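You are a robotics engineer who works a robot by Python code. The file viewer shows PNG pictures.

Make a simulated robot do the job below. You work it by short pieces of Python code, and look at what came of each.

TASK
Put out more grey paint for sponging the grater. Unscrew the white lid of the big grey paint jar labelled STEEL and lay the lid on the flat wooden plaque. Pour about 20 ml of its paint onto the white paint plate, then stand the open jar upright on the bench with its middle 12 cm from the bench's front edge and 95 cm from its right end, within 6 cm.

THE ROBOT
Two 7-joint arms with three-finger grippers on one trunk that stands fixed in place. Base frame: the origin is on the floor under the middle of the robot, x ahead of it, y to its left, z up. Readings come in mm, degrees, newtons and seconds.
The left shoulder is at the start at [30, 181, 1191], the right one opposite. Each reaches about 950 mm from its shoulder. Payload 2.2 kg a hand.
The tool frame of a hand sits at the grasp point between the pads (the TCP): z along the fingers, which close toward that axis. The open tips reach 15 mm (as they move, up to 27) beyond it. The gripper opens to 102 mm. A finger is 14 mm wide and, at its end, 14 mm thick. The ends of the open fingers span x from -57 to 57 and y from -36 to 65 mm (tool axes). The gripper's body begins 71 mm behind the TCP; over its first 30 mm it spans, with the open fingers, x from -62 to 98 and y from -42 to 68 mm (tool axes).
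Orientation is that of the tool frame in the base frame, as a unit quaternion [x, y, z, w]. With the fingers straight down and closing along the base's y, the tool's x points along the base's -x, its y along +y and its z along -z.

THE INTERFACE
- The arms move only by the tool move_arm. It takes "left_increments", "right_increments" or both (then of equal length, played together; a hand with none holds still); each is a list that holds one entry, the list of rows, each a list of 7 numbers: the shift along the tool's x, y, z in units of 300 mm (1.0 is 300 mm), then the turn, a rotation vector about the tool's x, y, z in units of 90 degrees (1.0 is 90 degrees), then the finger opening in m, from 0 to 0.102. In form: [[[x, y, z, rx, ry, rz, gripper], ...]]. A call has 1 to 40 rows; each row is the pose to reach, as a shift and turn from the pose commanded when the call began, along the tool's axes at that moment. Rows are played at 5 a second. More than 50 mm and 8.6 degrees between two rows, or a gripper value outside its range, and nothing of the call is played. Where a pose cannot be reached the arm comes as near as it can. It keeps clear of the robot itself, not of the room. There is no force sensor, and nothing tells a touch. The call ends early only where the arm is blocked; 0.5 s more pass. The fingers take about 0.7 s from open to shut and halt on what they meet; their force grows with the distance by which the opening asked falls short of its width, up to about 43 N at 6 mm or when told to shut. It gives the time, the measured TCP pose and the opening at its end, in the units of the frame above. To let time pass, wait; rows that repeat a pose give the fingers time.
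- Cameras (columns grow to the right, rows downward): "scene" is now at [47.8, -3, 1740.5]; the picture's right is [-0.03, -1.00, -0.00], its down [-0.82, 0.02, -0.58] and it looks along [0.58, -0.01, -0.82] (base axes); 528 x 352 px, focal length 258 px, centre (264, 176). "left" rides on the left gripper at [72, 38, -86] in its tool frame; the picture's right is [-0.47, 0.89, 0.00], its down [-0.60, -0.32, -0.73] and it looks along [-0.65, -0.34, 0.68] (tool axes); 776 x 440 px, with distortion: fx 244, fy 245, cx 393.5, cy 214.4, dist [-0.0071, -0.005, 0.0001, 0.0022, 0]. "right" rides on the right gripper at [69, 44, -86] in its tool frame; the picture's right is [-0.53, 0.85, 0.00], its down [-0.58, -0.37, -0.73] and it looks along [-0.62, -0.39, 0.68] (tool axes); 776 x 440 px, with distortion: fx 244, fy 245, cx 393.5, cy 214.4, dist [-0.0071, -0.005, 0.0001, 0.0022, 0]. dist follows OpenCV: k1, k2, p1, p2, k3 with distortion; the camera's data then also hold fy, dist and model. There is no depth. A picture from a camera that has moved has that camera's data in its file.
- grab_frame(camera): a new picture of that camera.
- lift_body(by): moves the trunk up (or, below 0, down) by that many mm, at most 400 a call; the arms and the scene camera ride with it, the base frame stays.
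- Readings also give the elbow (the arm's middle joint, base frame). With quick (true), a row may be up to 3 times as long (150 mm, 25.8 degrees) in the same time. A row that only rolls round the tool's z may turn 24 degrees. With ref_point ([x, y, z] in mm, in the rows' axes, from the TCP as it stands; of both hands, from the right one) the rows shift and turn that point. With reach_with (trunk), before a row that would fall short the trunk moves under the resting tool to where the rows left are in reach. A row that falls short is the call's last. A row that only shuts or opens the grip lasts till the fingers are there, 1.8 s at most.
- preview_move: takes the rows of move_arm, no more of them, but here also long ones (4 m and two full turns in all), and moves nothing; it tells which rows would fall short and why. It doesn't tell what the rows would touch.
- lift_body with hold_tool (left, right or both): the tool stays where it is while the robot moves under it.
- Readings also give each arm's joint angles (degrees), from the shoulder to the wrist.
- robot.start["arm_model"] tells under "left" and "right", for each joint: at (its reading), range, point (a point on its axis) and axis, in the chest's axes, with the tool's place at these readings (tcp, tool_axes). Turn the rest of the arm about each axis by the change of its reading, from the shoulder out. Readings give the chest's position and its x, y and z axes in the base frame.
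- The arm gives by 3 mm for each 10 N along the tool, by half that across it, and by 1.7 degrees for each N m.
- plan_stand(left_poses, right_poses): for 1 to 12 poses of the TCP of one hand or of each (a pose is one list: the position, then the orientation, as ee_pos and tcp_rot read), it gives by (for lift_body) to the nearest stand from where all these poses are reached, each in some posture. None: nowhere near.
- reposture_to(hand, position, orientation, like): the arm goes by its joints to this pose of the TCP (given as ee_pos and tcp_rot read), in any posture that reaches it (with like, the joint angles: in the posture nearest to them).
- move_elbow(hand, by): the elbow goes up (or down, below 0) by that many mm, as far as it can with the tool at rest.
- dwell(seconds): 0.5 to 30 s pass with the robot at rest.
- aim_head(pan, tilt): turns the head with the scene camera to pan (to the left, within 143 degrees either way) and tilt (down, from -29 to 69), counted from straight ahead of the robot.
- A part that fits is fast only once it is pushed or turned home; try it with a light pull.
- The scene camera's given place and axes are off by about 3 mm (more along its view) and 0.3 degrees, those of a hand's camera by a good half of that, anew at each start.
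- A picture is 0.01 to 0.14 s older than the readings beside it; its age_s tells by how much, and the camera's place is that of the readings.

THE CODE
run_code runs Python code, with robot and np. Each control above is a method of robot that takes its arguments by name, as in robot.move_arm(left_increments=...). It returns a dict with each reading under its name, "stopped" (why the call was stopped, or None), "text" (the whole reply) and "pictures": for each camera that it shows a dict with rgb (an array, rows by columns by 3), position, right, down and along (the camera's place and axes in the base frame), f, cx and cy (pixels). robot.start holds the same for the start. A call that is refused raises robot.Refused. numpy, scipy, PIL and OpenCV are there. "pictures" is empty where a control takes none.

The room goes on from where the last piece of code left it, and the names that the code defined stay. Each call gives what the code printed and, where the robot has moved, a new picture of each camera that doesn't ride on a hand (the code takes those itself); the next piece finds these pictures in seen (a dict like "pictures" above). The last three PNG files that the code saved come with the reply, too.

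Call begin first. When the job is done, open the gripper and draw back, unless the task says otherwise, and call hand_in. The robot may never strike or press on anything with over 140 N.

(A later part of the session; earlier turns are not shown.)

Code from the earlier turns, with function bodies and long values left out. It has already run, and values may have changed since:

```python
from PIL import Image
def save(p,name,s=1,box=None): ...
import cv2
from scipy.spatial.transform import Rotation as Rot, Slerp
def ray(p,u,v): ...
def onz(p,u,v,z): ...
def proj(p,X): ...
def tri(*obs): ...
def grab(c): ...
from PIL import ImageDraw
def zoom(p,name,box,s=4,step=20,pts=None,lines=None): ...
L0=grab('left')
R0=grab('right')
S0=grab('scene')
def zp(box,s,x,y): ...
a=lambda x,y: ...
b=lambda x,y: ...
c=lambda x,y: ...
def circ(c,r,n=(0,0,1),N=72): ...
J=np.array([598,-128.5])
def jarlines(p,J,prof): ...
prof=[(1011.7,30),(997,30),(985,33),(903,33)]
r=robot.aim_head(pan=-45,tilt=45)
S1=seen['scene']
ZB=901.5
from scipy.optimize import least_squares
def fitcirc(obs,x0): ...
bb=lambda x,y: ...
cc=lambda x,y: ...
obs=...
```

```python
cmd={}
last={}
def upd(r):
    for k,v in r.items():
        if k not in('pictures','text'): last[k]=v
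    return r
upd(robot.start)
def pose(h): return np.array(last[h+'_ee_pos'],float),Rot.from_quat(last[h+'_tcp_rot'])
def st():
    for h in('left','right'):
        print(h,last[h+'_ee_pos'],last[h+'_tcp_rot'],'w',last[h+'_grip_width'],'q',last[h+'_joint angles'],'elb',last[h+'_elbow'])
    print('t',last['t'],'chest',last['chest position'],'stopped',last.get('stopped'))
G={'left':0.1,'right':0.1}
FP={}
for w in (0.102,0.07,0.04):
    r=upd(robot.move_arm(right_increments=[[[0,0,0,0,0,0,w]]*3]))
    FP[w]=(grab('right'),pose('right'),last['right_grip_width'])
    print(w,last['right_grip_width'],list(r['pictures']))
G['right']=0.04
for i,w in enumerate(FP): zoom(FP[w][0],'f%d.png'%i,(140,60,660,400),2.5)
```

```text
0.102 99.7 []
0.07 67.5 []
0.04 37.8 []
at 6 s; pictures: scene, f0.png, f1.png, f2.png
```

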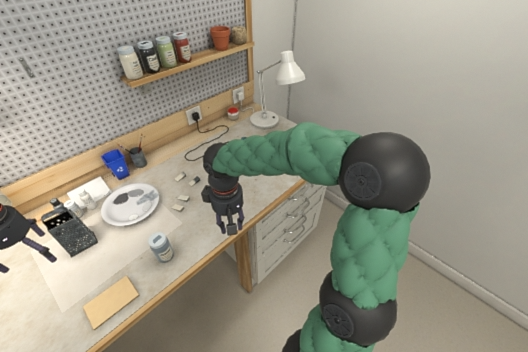

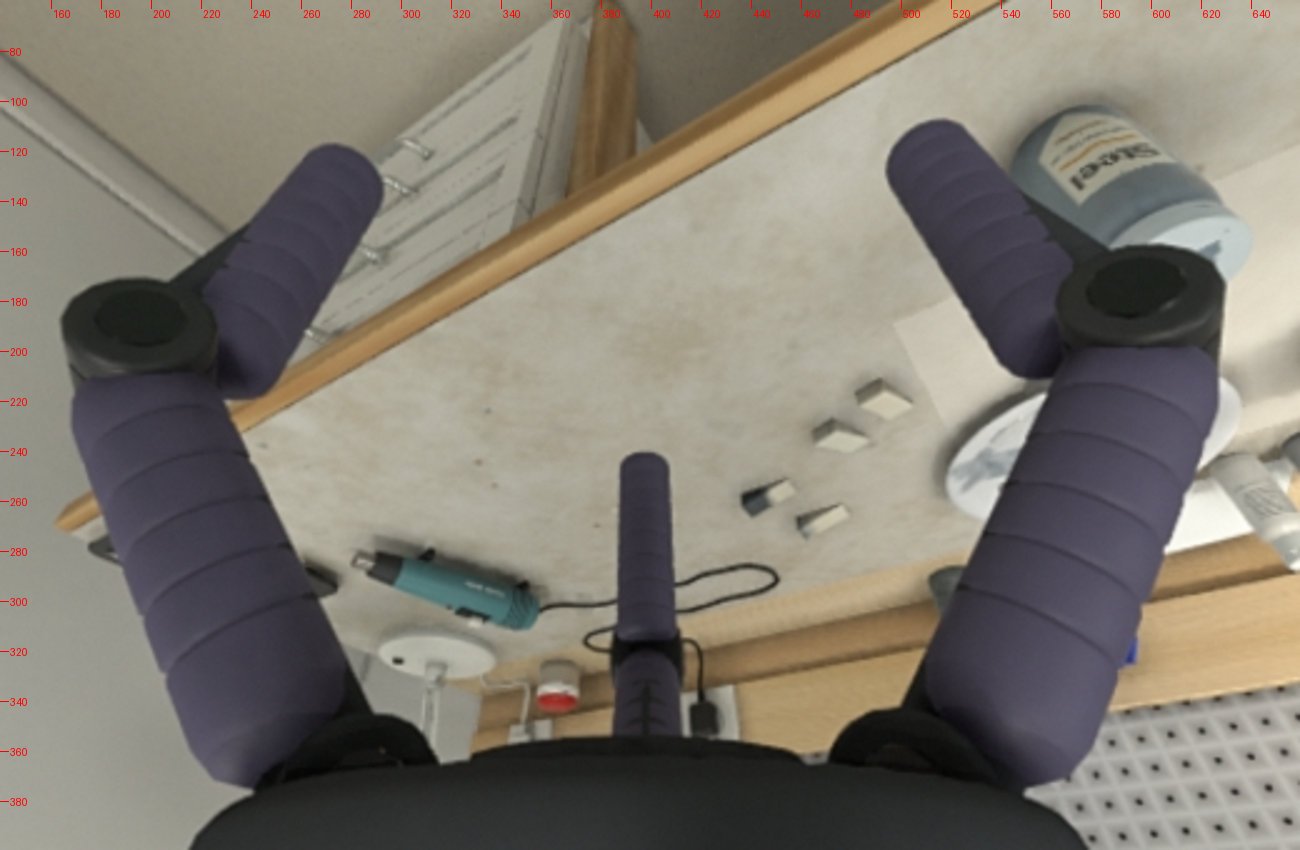

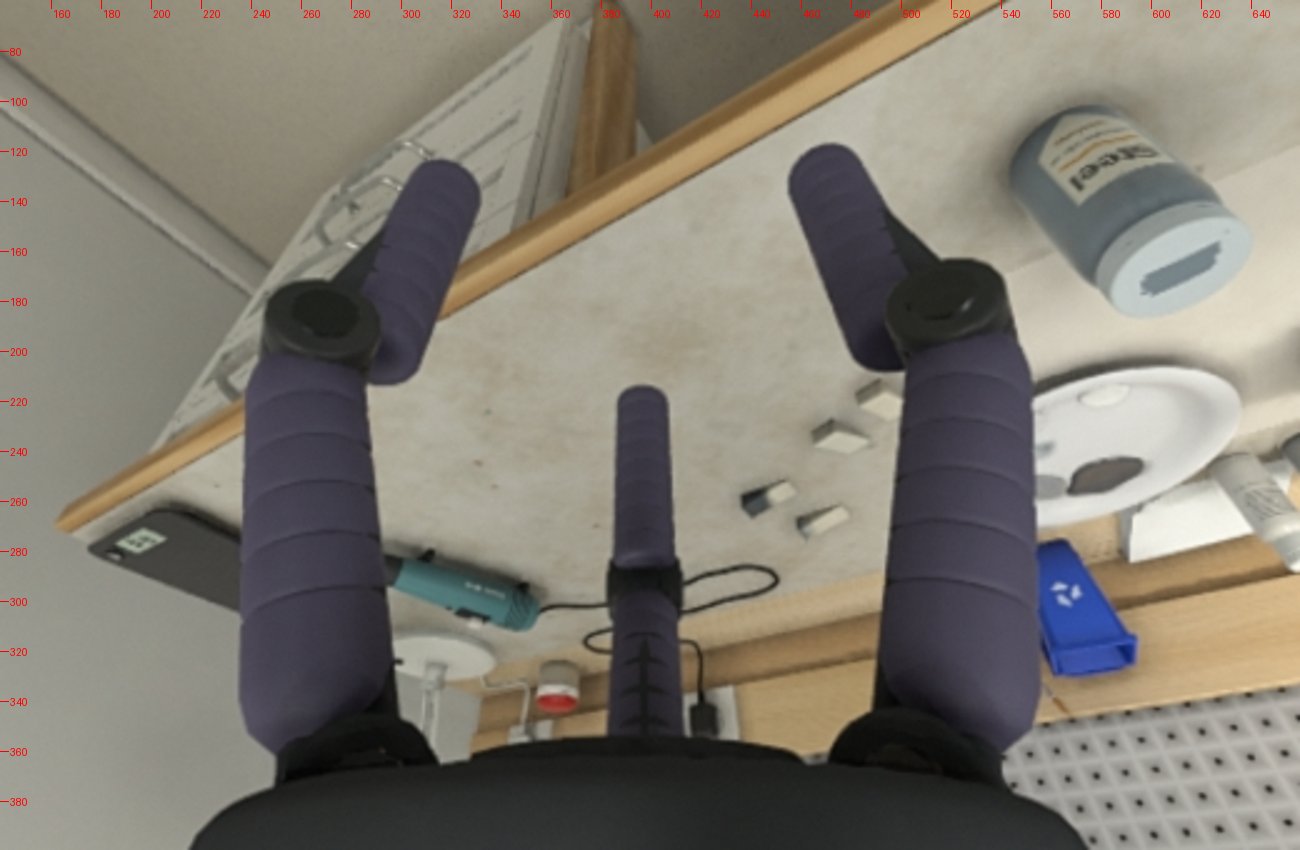

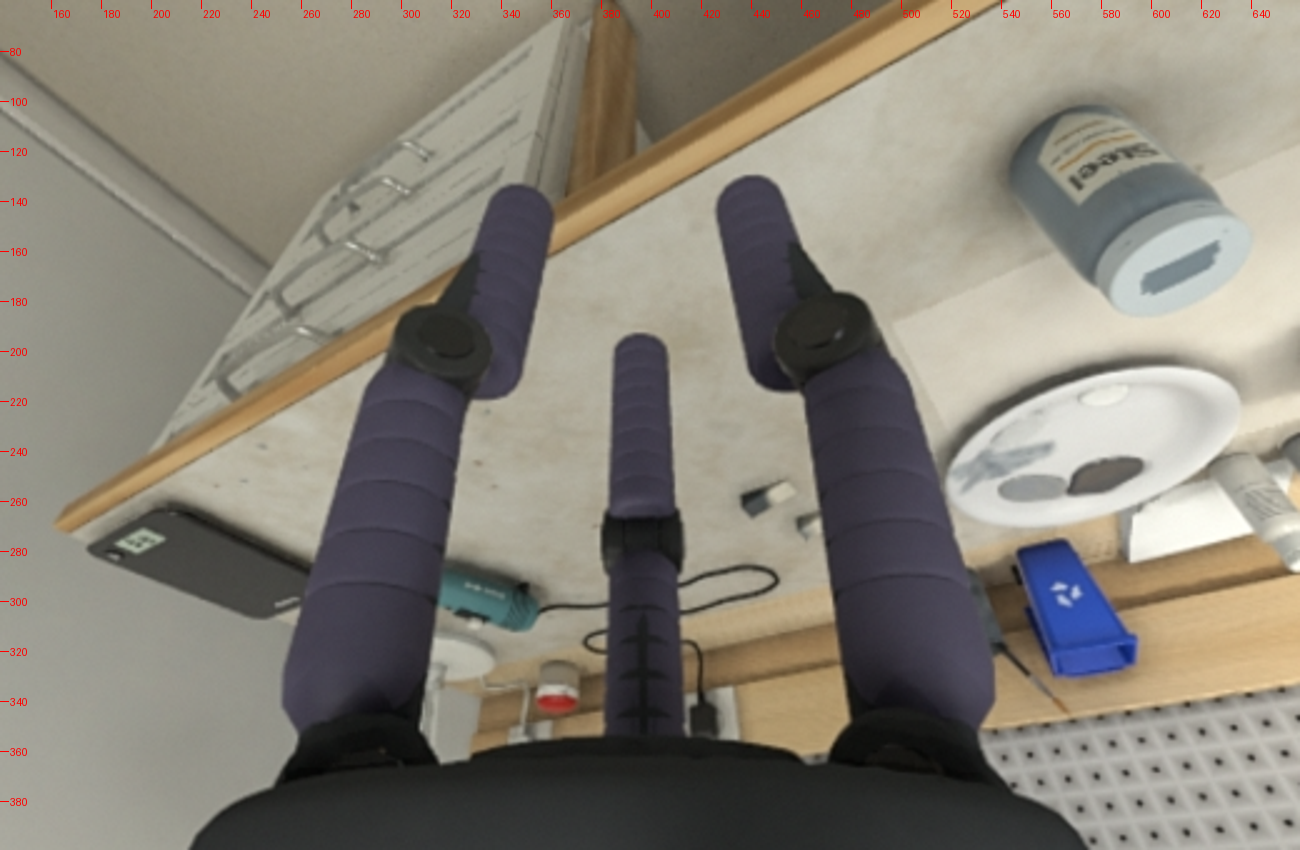

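```python
def fingerpt(w,x,y,ang,off=0):
    p,(P,R),_=FP[w]
    o,d=ray(p,*zp((140,60),2.5,x,y)); o=R.inv().apply(o-P); d=R.inv().apply(d)
    n=np.array([-np.sin(np.radians(ang)),np.cos(np.radians(ang)),0]); t=(off-o@n)/(d@n); X=o+t*d
    return np.round([X@[np.cos(np.radians(ang)),np.sin(np.radians(ang)),0],X[2]],1)
D={0.102:dict(tipL=(338,185),baseL=(240,355),knL=(140,320),rootL=(350,770),tipR=(932,163),baseR=(1035,335),knR=(1137,285)),
0.07:dict(tipL=(443,197),baseL=(383,345),knL=(326,313),tipR=(828,180),baseR=(885,330),knR=(940,293)),
0.04:dict(tipL=(520,217),baseL=(488,363),knL=(440,335),tipR=(751,208),baseR=(786,355),knR=(822,322))}
for w in D:
    print(w,{k:fingerpt(w,*v,-30 if k[-1]=='L' else 90, (9 if k[-1]=='L' else -9) if k[:2] in('kn','ro') else 0).tolist() for k,v in D[w].items()})
robot.aim_head(pan=-25,tilt=55); S2=grab('scene'); zoom(S2,'a.png',(260,120,400,260),7)
```

```text
0.102 {'tipL': [61.3, 14.8], 'baseL': [59.9, -28.1], 'knL': [67.8, -34.6], 'rootL': [33.3, -74.1], 'tipR': [60.1, 15.9], 'baseR': [58.7, -27.9], 'knR': [67.4, -33.5]}
0.07 {'tipL': [43.8, 20.8], 'baseL': [43.5, -20.7], 'knL': [50.6, -26.9], 'tipR': [42.1, 23.3], 'baseR': [41.2, -19.4], 'knR': [48.8, -25.6]}
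0.04 {'tipL': [28.1, 23.1], 'baseL': [27.6, -18.8], 'knL': [36.0, -25.5], 'tipR': [26.2, 24.8], 'baseR': [26.2, -18.2], 'knR': [34.0, -24.0]}
at 7 s; pictures: scene, a.png
```

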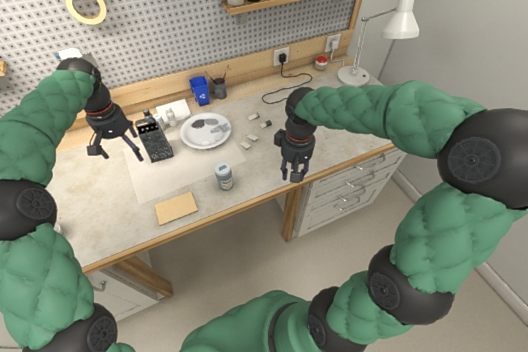

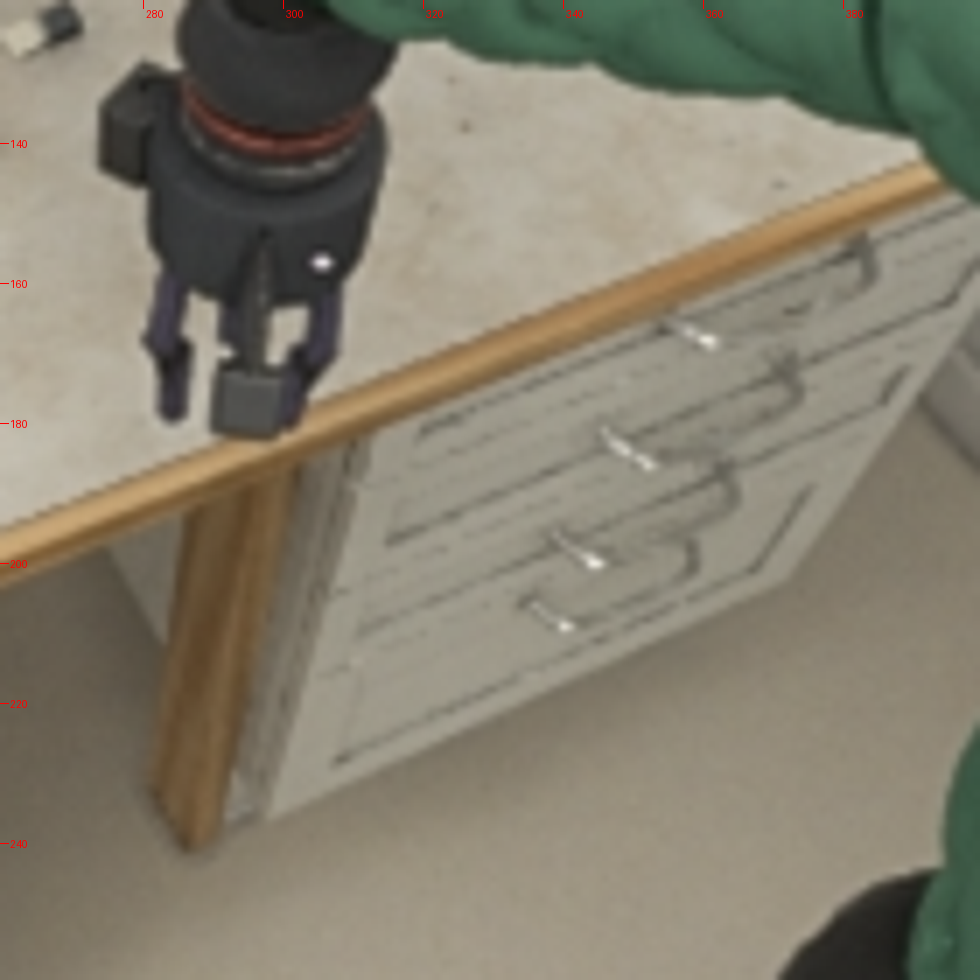

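```python
def Rdown(yaw): return Rot.from_euler('z',yaw,degrees=True)*Rot.from_quat([0,1,0,0])
def Rside(gam,phi,roll=0):
    g,p=np.radians([gam,phi])
    z=np.array([np.cos(p)*np.cos(g),np.cos(p)*np.sin(g),-np.sin(p)])
    u=np.array([np.sin(p)*np.cos(g),np.sin(p)*np.sin(g),np.cos(p)])
    y=-u; x=np.cross(y,z)
    return Rot.from_matrix(np.stack([x,y,z],1))*Rot.from_euler('z',roll,degrees=True)
def row(P0,R0,P,R,w):
    return list(map(float,list(R0.inv().apply(np.array(P)-P0)/300)+list((R0.inv()*R).as_rotvec(degrees=True)/90)+[w]))
def interp(P0,R0,P,R,ds=30,da=6,ease=True,n=None):
    P=np.array(P,float); d=np.linalg.norm(P-P0); rv=(R0.inv()*R).as_rotvec(); a=np.degrees(np.linalg.norm(rv))
    k=1.5 if ease else 1
    if n is None: n=max(1,int(np.ceil(k*max(d/ds,a/da))))
    out=[]
    for i in range(1,n+1):
        s=i/n
        if ease: s=s*s*(3-2*s)
        out.append((P0+(P-P0)*s,R0*Rot.from_rotvec(rv*s)))
    return out
def play(h,path,w=None,base=None,**kw):
    if w is None: w=G[h]
    P0,R0=base if base is not None else pose(h)
    i=0
    while i<len(path):
        ch=[]
        for P,R in path[i:i+40]:
            if (R0.inv()*R).magnitude()>np.radians(170) and ch: break
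            ch.append((P,R))
        r=upd(robot.move_arm(**{h+'_increments':[[row(P0,R0,P,R,w) for P,R in ch]]},**kw))
        G[h]=w
        if r['stopped']: print('STOPPED',r['stopped']); return r
        P0,R0=ch[-1]; i+=len(ch)
    cmd[h]=(np.array(P0),R0)
    return r
def go(h,P,R=None,w=None,ds=35,da=7,base=None,**kw):
    P0,R0=base if base is not None else pose(h)
    if R is None: R=R0
    r=play(h,interp(P0,R0,P,R,ds,da),w,base=(P0,R0),**kw)
    Pm,Rm=pose(h); print(h,'at',Pm,'err',Pm-np.array(P),'rot err %.1f'%np.degrees((R.inv()*Rm).magnitude()),'w',last[h+'_grip_width'],'q',last[h+'_joint angles'])
    return r
def grip(h,w,n=2):
    r=upd(robot.move_arm(**{h+'_increments':[[[0,0,0,0,0,0,w]]*n]})); G[h]=w
    print(h,'grip',w,'->',last[h+'_grip_width'],last[h+'_ee_pos'],r['stopped']); return r
def prev(h,poses):
    P0,R0=pose(h)
    r=robot.preview_move(**{h+'_increments':[[row(P0,R0,P,R,G[h]) for P,R in poses]]}); print(r['text']); return r
J=np.array([598.8,-129.4])
for gam in (0,25,45):
    R=Rside(gam,28); d=np.array([np.cos(np.radians(gam)),np.sin(np.radians(gam)),0])
    P=np.array([*J,ZB+62])-32*d
    print(gam); prev('right',[(P-70*d+[0,0,100],R),(P-70*d,R),(P,R)])
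prev('left',[([600,0,1170],Rdown(0)),([*J,1120],Rdown(0)),([*J,1021],Rdown(0))])
```

```text
0
every row is in reach
25
every row is in reach
45
every row is in reach
every row is in reach
at 7 s; pictures: scene
```

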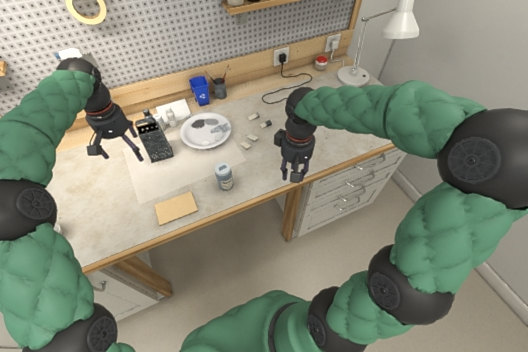

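```python
GAM=30
dG=np.array([np.cos(np.radians(GAM)),np.sin(np.radians(GAM)),0]); lG=np.array([-dG[1],dG[0],0])
RH=Rside(GAM,28)
PH=np.array([*J,ZB+62])-32*dG
go('right',PH-90*dG+[0,0,90],RH,w=0.09)
go('right',PH-70*dG+[0,0,15],RH,w=0.09)
robot.aim_head(pan=-10,tilt=55)
st()
R1=grab('right'); zoom(R1,'a.png',(0,0,776,440),1.8,50)
L1=grab('left'); zoom(L1,'b.png',(0,0,776,440),1.8,50)
```

```text
right at [ 493.  -192.3 1054. ] err [-0.14 -1.9   0.5 ] rot err 0.3 w 87.6 q [21.7, -43.9, 92.7, 86.5, -87.0, -31.4, -51.6]
right at [ 510.5 -179.7  978. ] err [ 0.03  0.7  -0.5 ] rot err 0.3 w 87.6 q [23.1, -23.9, 91.2, 80.4, -69.8, -34.7, -73.4]
left [653.4, 117.5, 1182.9] [0.0, 1.0, 0.0, -0.001] w 99.8 q [-12.3, 46.1, -3.5, 62.6, -20.0, 79.8, 16.7] elb [311.1, 207.9, 1441.5]
right [510.5, -179.7, 978.0] [0.742, -0.427, 0.259, -0.447] w 87.6 q [23.1, -23.9, 91.2, 80.4, -69.8, -34.7, -73.4] elb [131.7, -293.0, 1373.6]
t 14.3 chest [3.1, -0.1, 1189.4] stopped None
at 15 s; pictures: scene, a.png, b.png
```

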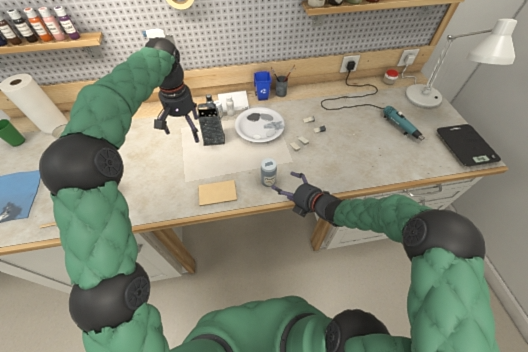

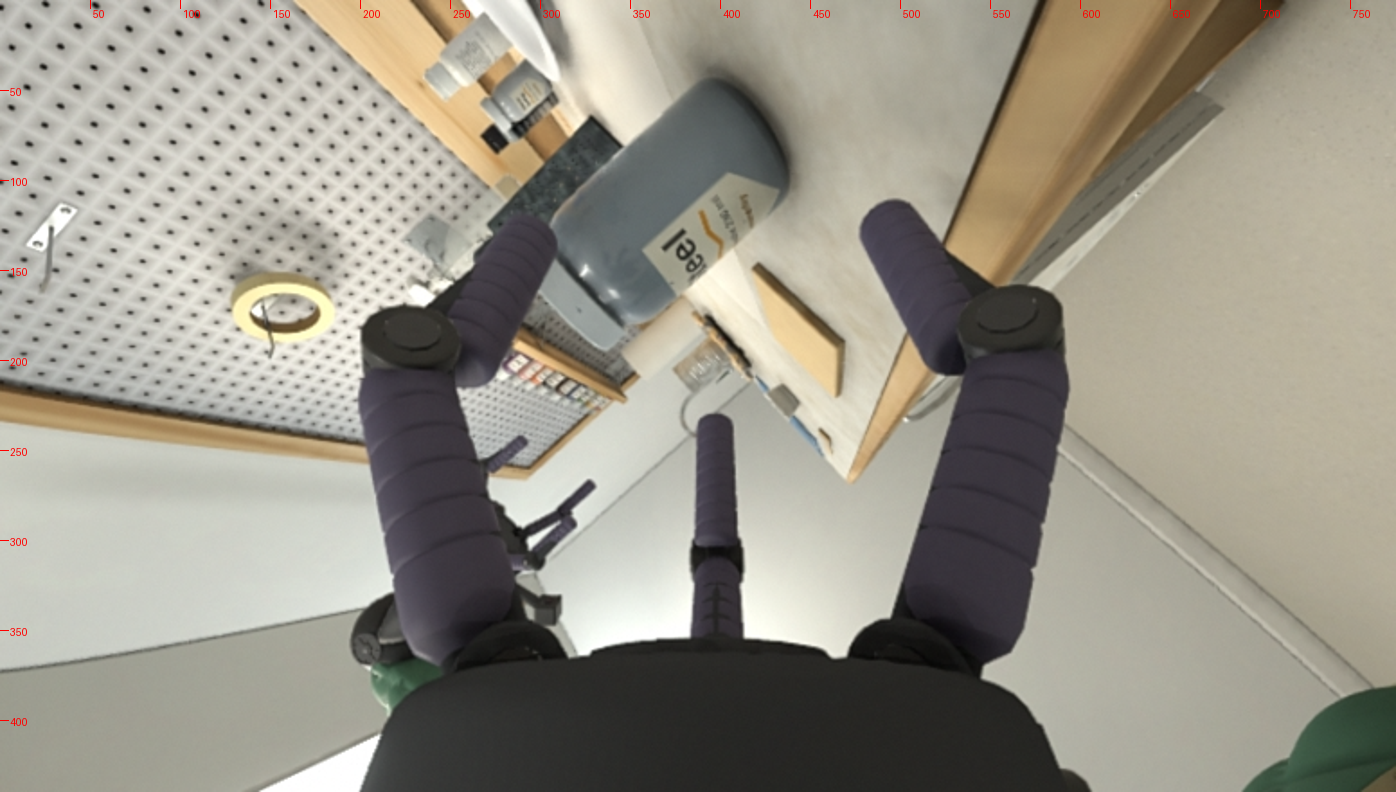

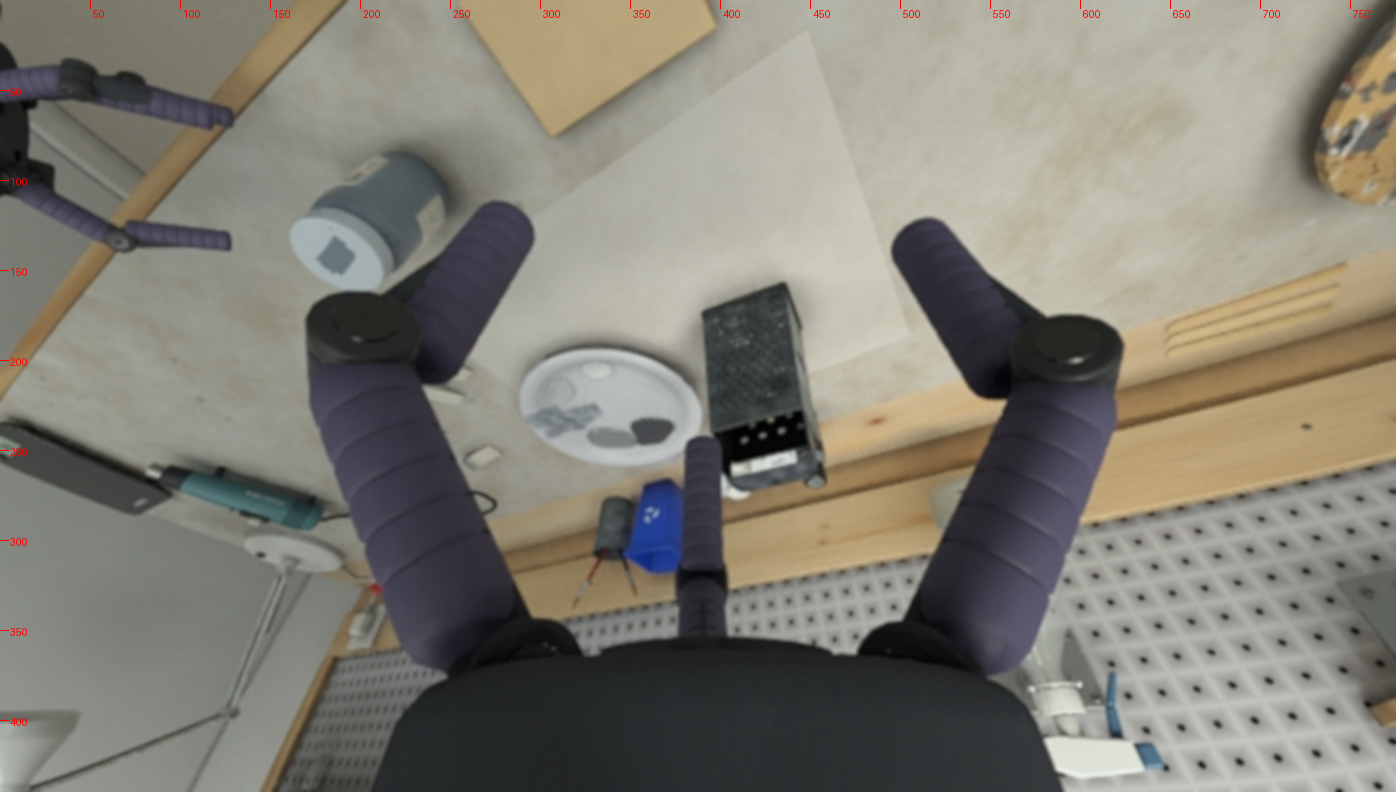

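```python
def plane_view(p,name,O,ex,ey,xr,yr,s=6,tick=10,lines=None,gain=None,ret=False):
    xs=np.arange(xr[0],xr[1],1/s); ys=np.arange(yr[1],yr[0],-1/s)
    X,Y=np.meshgrid(xs,ys)
    Pw=np.array(O,float)+X[...,None]*np.array(ex,float)+Y[...,None]*np.array(ey,float)
    D=Pw-np.array(p['position']); z=D@p['along']; x=(D@p['right'])/z; y=(D@p['down'])/z
    if 'dist' in p:
        k1,k2,p1,p2,k3=p['dist']; r2=x*x+y*y; f=1+k1*r2+k2*r2**2+k3*r2**3
        x,y=x*f+2*p1*x*y+p2*(r2+2*x*x),y*f+p1*(r2+2*y*y)+2*p2*x*y
    u=(x*p['f']+p['cx']).astype('f4'); v=(y*p.get('fy',p['f'])+p['cy']).astype('f4'); u[z<=0]=-10
    img=cv2.remap(p['rgb'],u,v,cv2.INTER_CUBIC)
    if ret: return img
    if gain: img=np.clip((img.astype(float)-gain[0])*255/(gain[1]-gain[0]),0,255).astype('u1')
    im=Image.fromarray(img); d=ImageDraw.Draw(im)
    f=lambda x,y:((x-xr[0])*s,(yr[1]-y)*s)
    for x in range(int(np.ceil(xr[0]/tick))*tick,int(xr[1]),tick):
        d.line([(f(x,0)[0],0),(f(x,0)[0],8)],fill=(255,0,0)); d.text((f(x,0)[0]+2,8),str(x),fill=(255,0,0))
        for y in range(int(np.ceil(yr[0]/tick))*tick,int(yr[1]),tick):
            a_,b_=f(x,y); d.rectangle([a_-.5,b_-.5,a_+.5,b_+.5],fill=(255,0,0))
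    for y in range(int(np.ceil(yr[0]/tick))*tick,int(yr[1]),tick): d.text((2,f(0,y)[1]-5),str(y),fill=(255,0,0))
    if lines:
        for L in lines:
            L=np.array(L); o=np.array(p['position']); n=np.cross(ex,ey); dd=L-o; t=((np.array(O)-o)@n)/(dd@n); Q=o+dd*t[:,None]-np.array(O)
            d.line([f(q@np.array(ex),q@np.array(ey)) for q in Q],fill=(255,0,255))
    if name: im.save(name)
    return im
def side_view(p,name,C,xr=(-60,60),yr=(-20,130),**kw):
    d=np.array(C,float)-p['position']; d[2]=0; d/=np.linalg.norm(d)
    return plane_view(p,name,C,np.array([d[1],-d[0],0]),np.array([0,0,1.]),xr,yr,**kw)
def top_view(p,name,z,xr,yr,**kw):  # picture right = -y, up = +x ; labels: (-y, x)
    return plane_view(p,name,[0,0,z],np.array([0,-1.,0]),np.array([1.,0,0]),(-yr[1],-yr[0]),xr,**kw)
print(R1['position'])
side_view(R1,'a.png',[*J,ZB],s=7)
top_view(L1,'b.png',1011.3,(550,650),(-180,-80),s=8)
top_view(FP[0.04][0],'c.png',1011.3,(550,650),(-180,-80),s=8)
```

```text
[ 461.  -288.7  980.8]
at 15 s; pictures: a.png, b.png, c.png
```

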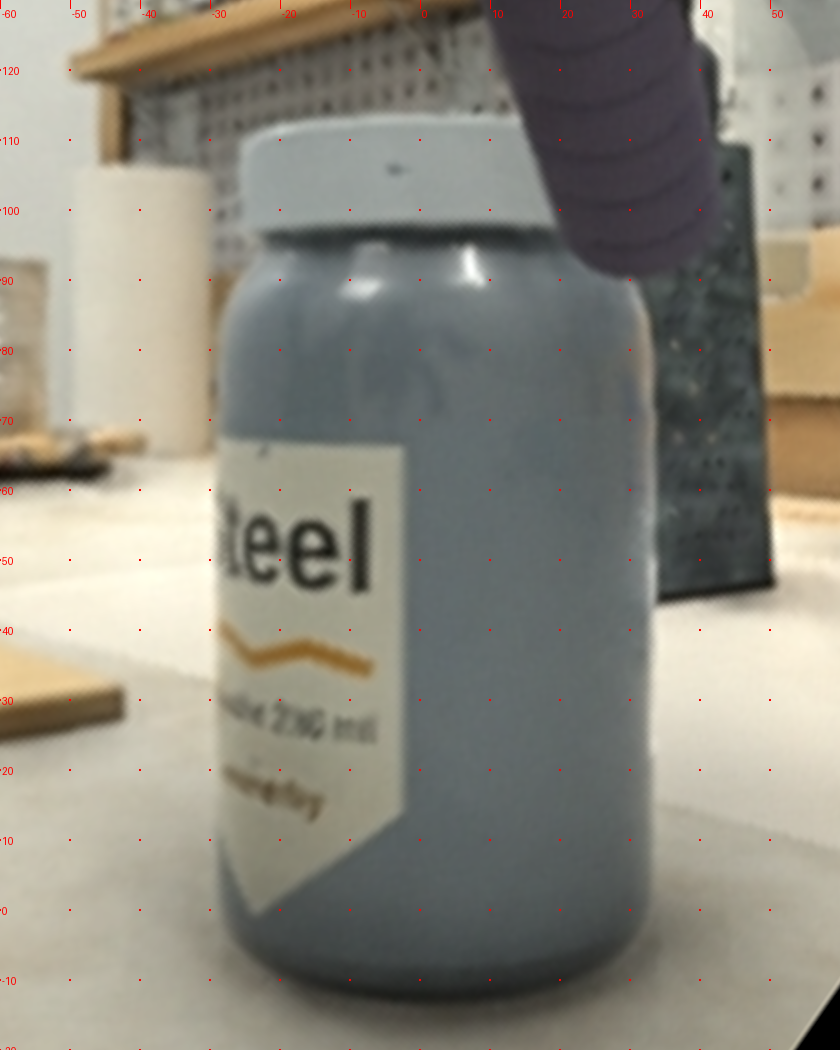

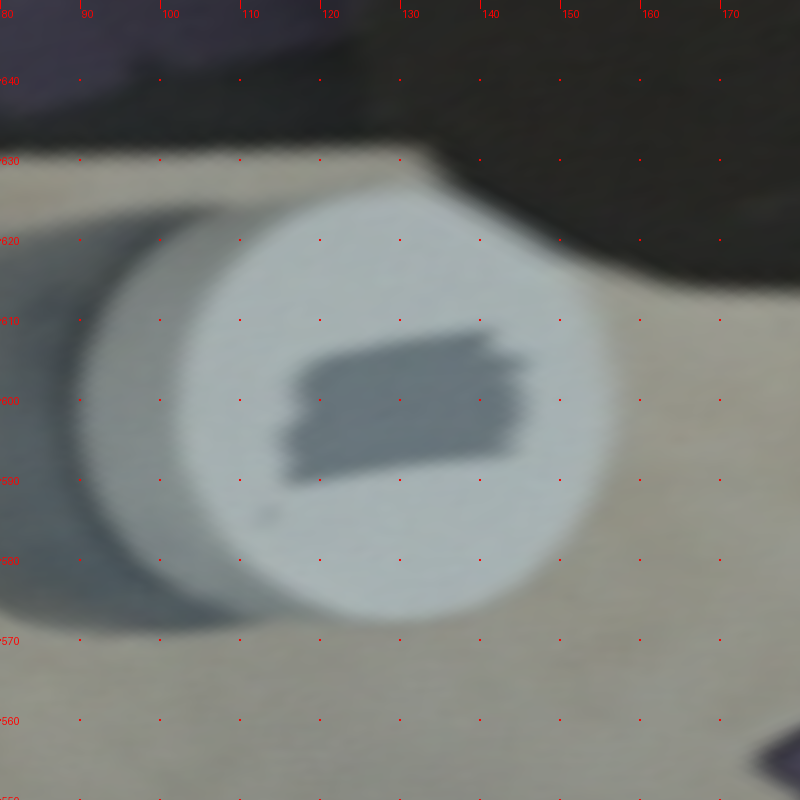

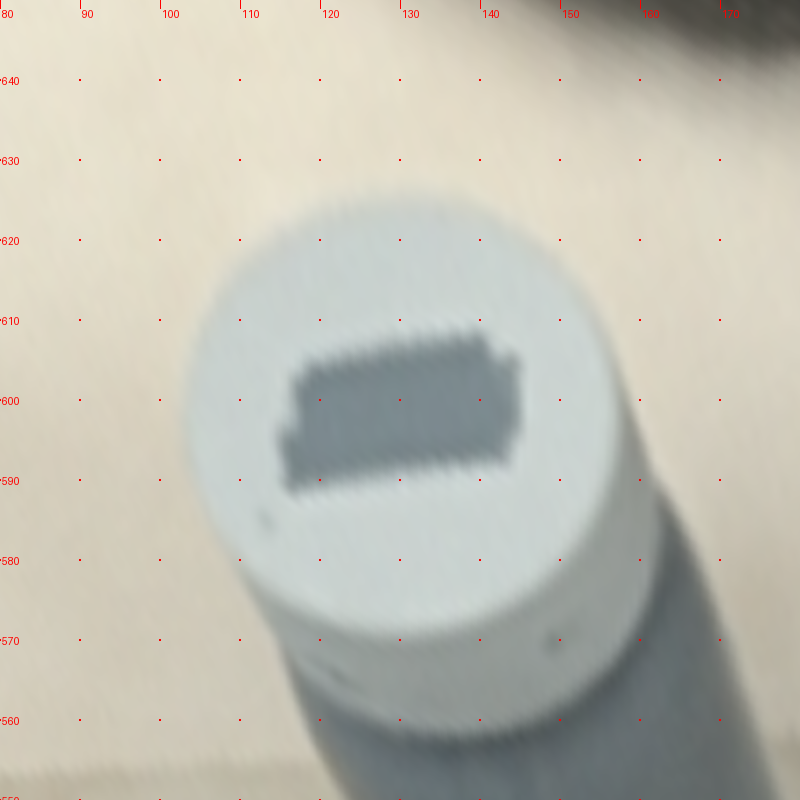

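```python
J=np.array([599.7,-130.2])
RH=Rside(GAM,30)
go('left',[*J,1170],Rdown(-90))
PH=np.array([*J,ZB+63])-29.5*dG
go('right',PH-35*dG,RH,w=0.088,ds=15)
go('right',PH-8*dG,RH,ds=10)
R1=grab('right'); zoom(R1,'a.png',(150,0,650,400),2.4,50)
L1=grab('left'); zoom(L1,'b.png',(150,0,650,400),2.4,50)
```

```text
left at [ 596.1 -128.9 1170.9] err [-3.6  1.3  0.9] rot err 0.2 w 99.8 q [-32.8, 57.0, -1.8, 55.3, -17.2, 81.1, -52.8]
right at [ 543.7 -162.9  964.1] err [-0.14 -0.45 -0.4 ] rot err 0.3 w 86.1 q [18.4, -13.2, 86.0, 76.4, -63.8, -31.1, -76.1]
right at [ 566.5 -148.7  962.7] err [-0.72  0.25 -1.8 ] rot err 0.6 w 86.1 q [15.1, -9.3, 85.4, 71.8, -61.5, -28.5, -75.7]
at 23 s; pictures: scene, a.png, b.png
```

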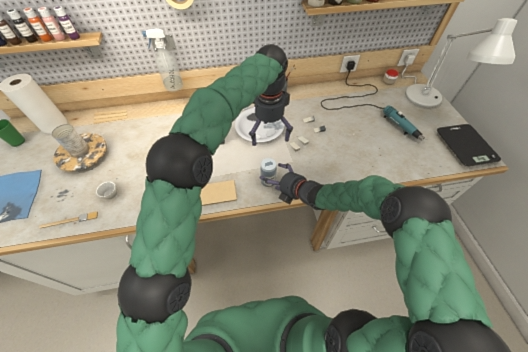

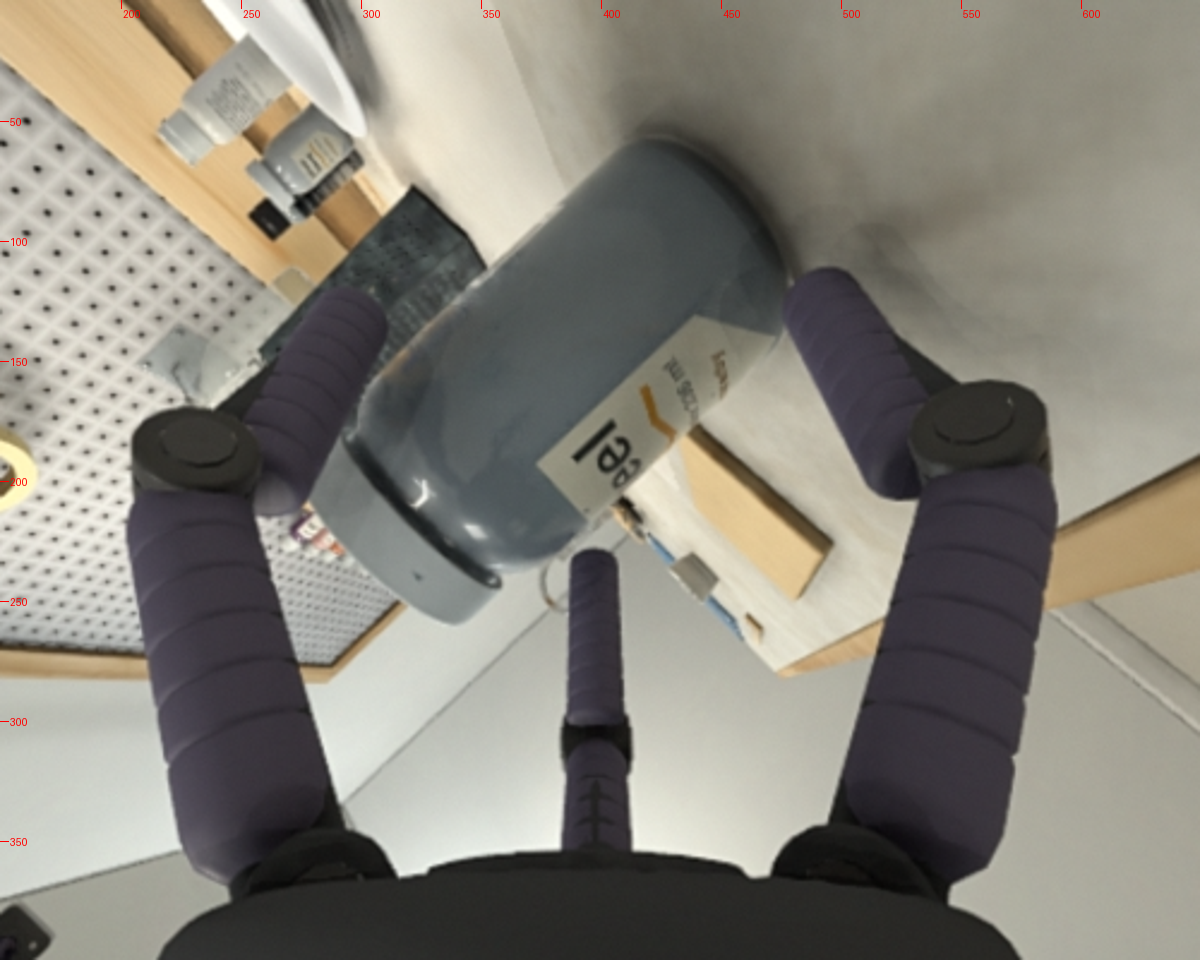

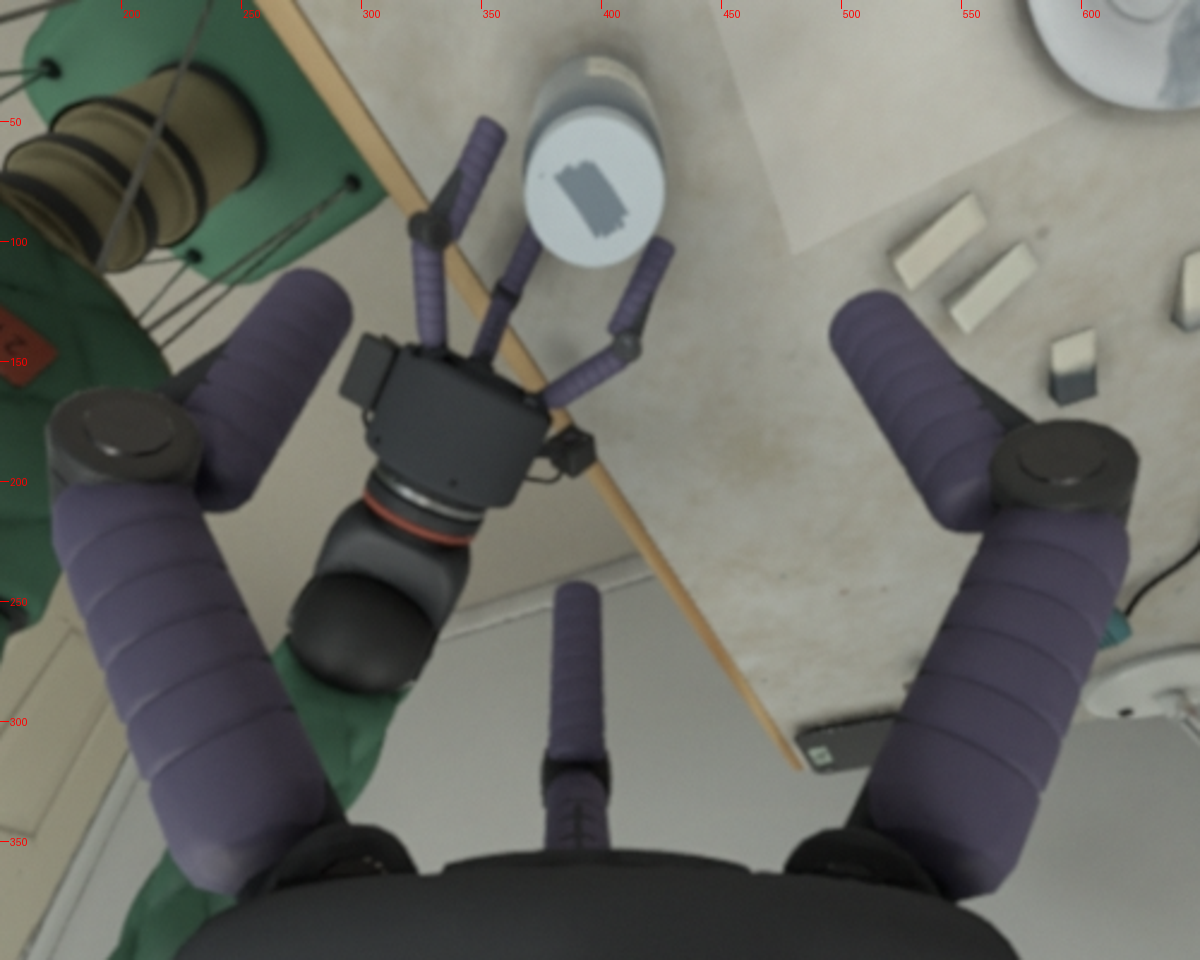

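```python
upd(robot.dwell(seconds=0.5)); st()
L1=grab('left'); R1=grab('right')
def tips(h,w,zt=None):
    P,R=pose(h); Rr=w/2+7; z=np.interp(w,[0,40,70,86,102],[20,19,15.5,12,8]) if zt is None else zt
    return np.array([P+R.apply([Rr*np.cos(t),Rr*np.sin(t),z]) for t in np.radians([90,-30,210])])
T=tips('right',88); print(T, (T[:,:2]-J)@dG[:2], (T[:,:2]-J)@lG[:2], T[:,2]-ZB)
top_view(L1,'a.png',ZB+76,(520,660),(-210,-60),s=6,lines=[circ([*J,ZB+76],30.5),circ([*J,1011.3],27.2)]+[circ(t,7) for t in T])
side_view(R1,'b.png',[*J,ZB],s=6,yr=(-30,130),lines=[circ([*J,ZB+h],r) for h,r in[(1,28),(8,30.5),(80,30.5),(95.3,27.2),(109.5,27.2)]])
```

```text
left [596.2, -129.0, 1170.7] [0.707, 0.707, 0.0, -0.002] w 99.8 q [-32.8, 57.0, -1.8, 55.3, -17.2, 81.2, -52.8] elb [309.1, 73.1, 1422.1]
right [566.4, -149.0, 962.8] [0.752, -0.434, 0.247, -0.431] w 86.1 q [15.2, -9.4, 85.4, 71.8, -61.5, -28.6, -75.7] elb [184.4, -287.9, 1357.6]
t 23.7 chest [3.3, -2.2, 1190.1] stopped None
[[ 552.55 -156.88  913.01]
 [ 608.33 -175.79  978.84]
 [ 564.02  -99.37  979.07]] [-54.17 -15.32 -15.48] [  0.47 -43.8   44.54] [11.51 77.34 77.57]
at 24 s; pictures: scene, a.png, b.png
```

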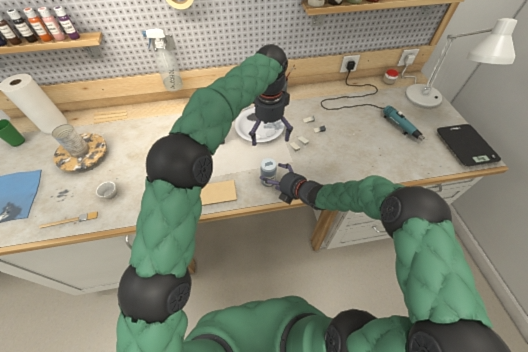

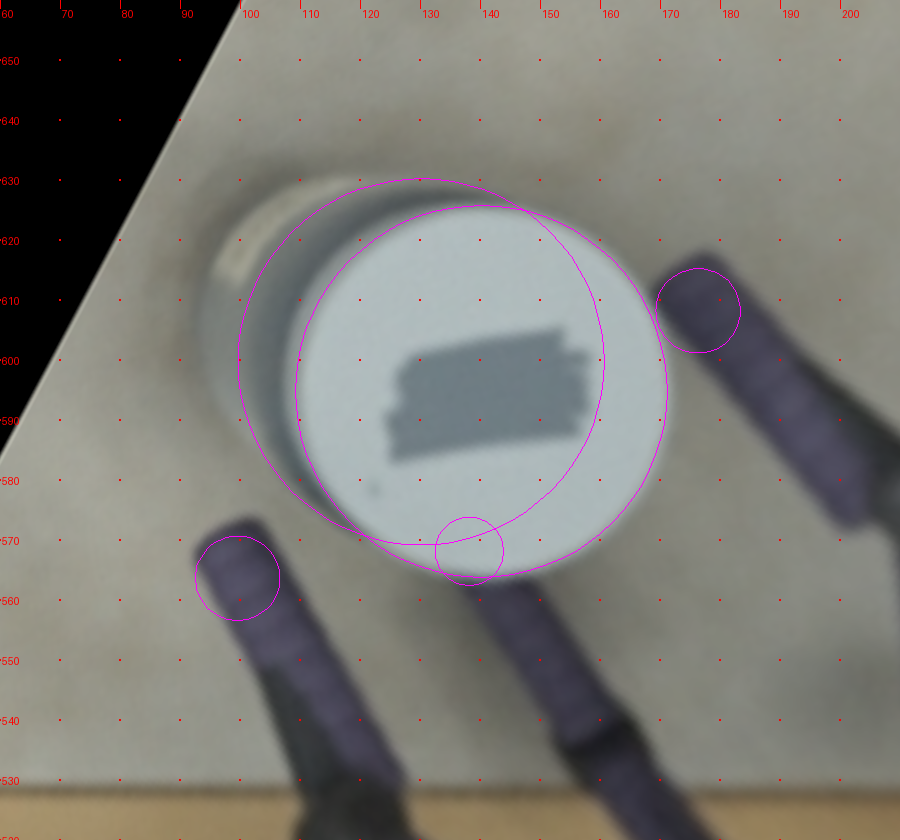

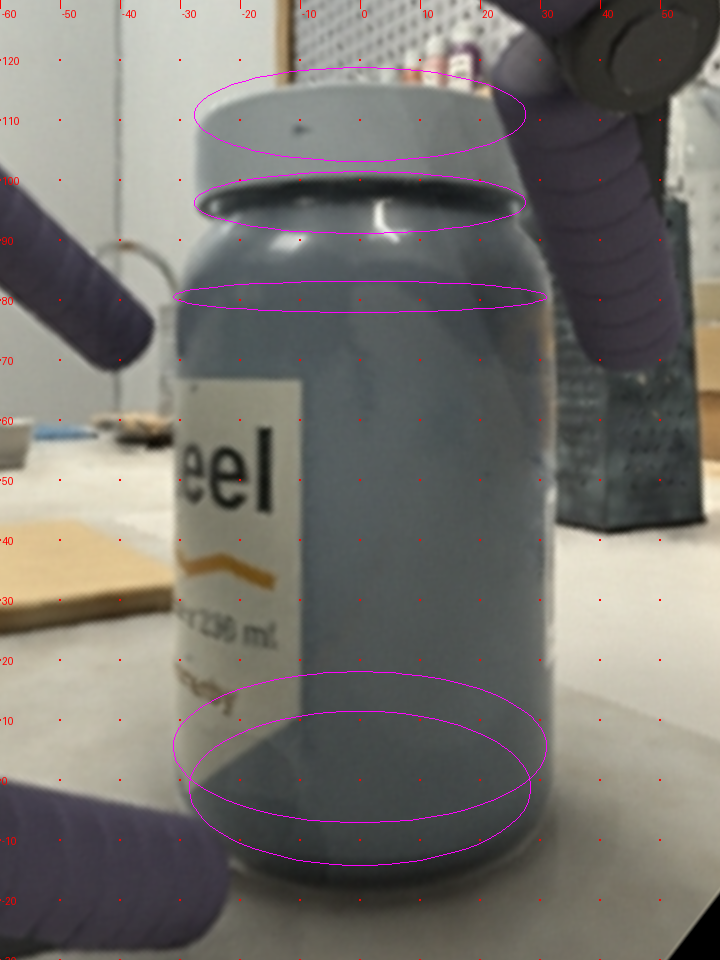

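```python
ZB=900.5
def rel(h,d,drot=None,w=None,**kw):
    P,R=pose(h); R2=R if drot is None else Rot.from_rotvec(drot,degrees=True)*R
    return go(h,P+np.array(d,float),R2,w=w,**kw)
grip('right',0.082)
rel('right',6.5*dG+[0,0,-1],ds=4)
for w in (0.078,0.074,0.070,0.066,0.062):
    grip('right',w,2)
L1=grab('left'); R1=grab('right')
T=tips('right',72)
top_view(L1,'a.png',ZB+76,(520,660),(-210,-60),s=6,lines=[circ([*J,ZB+76],30.5),circ([*J,1011.3],27.2)]+[circ(t,7) for t in T])
side_view(R1,'b.png',[*J,ZB],s=6,yr=(-30,130),lines=[circ([*J,ZB+h],r) for h,r in[(1,28),(8,30.5),(80,30.5),(95.3,27.2),(109.5,27.2)]])
```

```text
right grip 0.082 -> 80.0 [568.1, -148.8, 964.8] None
right at [ 572.5 -147.3  963.4] err [-1.23 -1.75 -0.4 ] rot err 0.0 w 80.0 q [14.6, -8.3, 85.1, 70.8, -61.2, -28.2, -75.4]
right grip 0.078 -> 90.5 [572.4, -146.8, 963.0] None
right grip 0.074 -> 71.3 [572.6, -147.4, 963.3] None
right grip 0.07 -> 68.9 [572.6, -147.3, 963.5] None
right grip 0.066 -> 68.4 [572.6, -147.2, 963.7] None
right grip 0.062 -> 67.9 [572.4, -147.2, 963.7] None
at 30 s; pictures: scene, a.png, b.png
```

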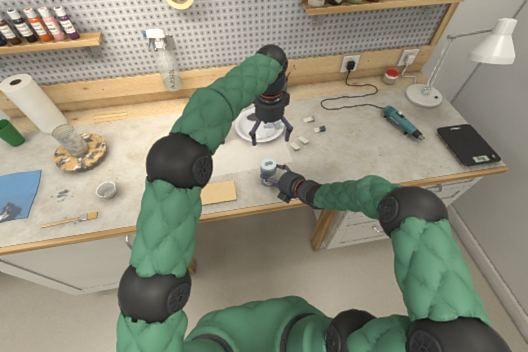

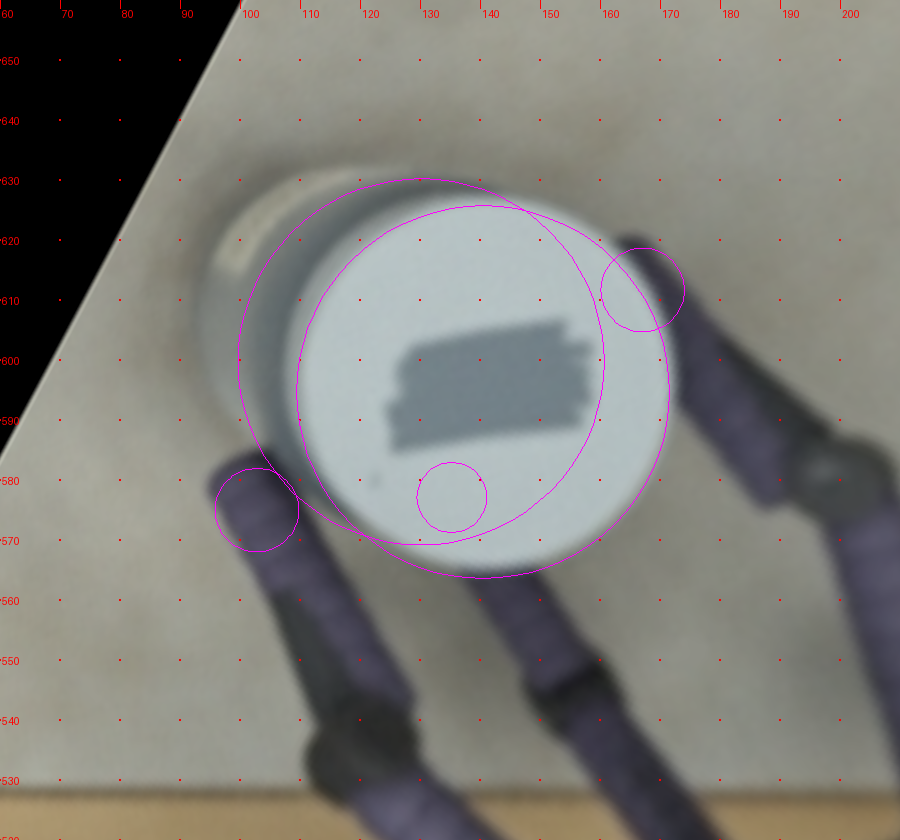

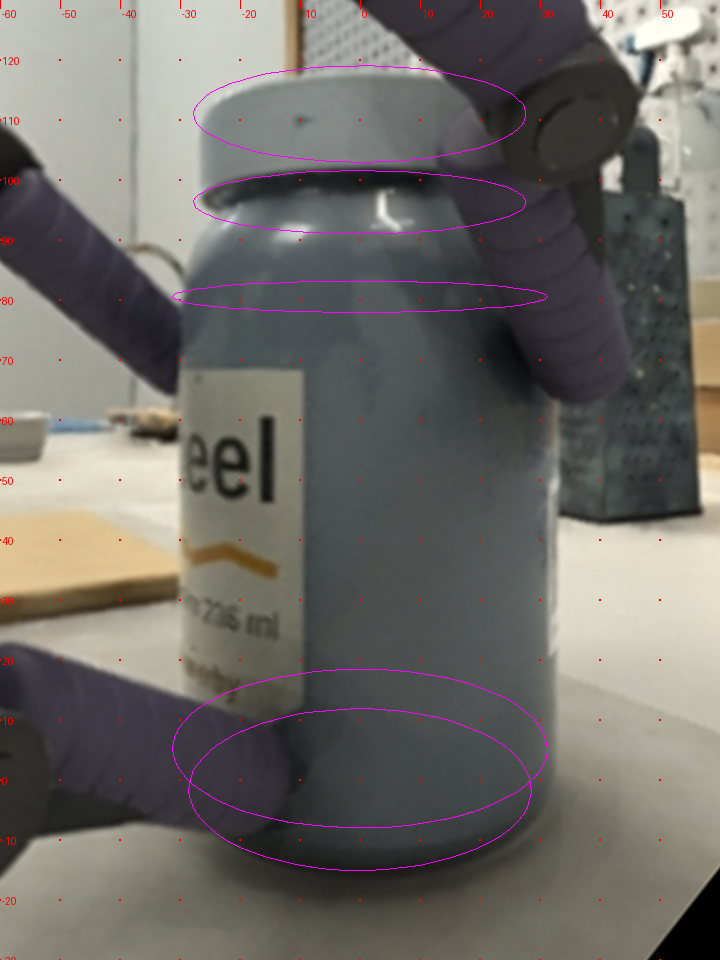

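```python
grip('right',0.05,2)
def hold(h,n=2): 
    r=upd(robot.move_arm(**{h+'_increments':[[[0,0,0,0,0,0,G[h]]]*n]})); return r
G['left']=0.102
for i in range(2):
    hold('left'); print(last['left_ee_pos'],last['left_tcp_rot'])
go('left',[601,-130,1090],Rdown(-185),w=0.08)
hold('left'); st()
L1=grab('left'); R1=grab('right')
top_view(L1,'a.png',1010.3,(550,650),(-180,-80),s=8,lines=[circ([601,-130,1010.3],27.2)])
zoom(L1,'b.png',(150,0,650,400),2.4,50)
```

```text
right grip 0.05 -> 67.9 [572.4, -147.2, 963.7] None
[596.2, -129.0, 1170.7] [0.707, 0.707, 0.001, -0.001]
[596.2, -129.0, 1170.7] [0.707, 0.707, 0.001, -0.001]
left at [ 601.8 -128.8 1089.2] err [ 0.8  1.2 -0.8] rot err 0.2 w 77.7 q [-30.5, 58.5, 2.0, 59.5, -18.2, 71.2, -146.8]
left [601.6, -128.9, 1089.2] [0.999, -0.043, -0.001, -0.001] w 77.7 q [-30.5, 58.5, 2.0, 59.5, -18.2, 71.3, -146.9] elb [323.4, 73.7, 1396.7]
right [572.3, -147.2, 963.8] [0.748, -0.435, 0.251, -0.433] w 67.9 q [14.6, -8.8, 85.9, 70.5, -60.1, -28.5, -76.2] elb [186.4, -284.8, 1354.2]
t 37.1 chest [3.2, -2.1, 1190.1] stopped None
at 37 s; pictures: scene, a.png, b.png
```

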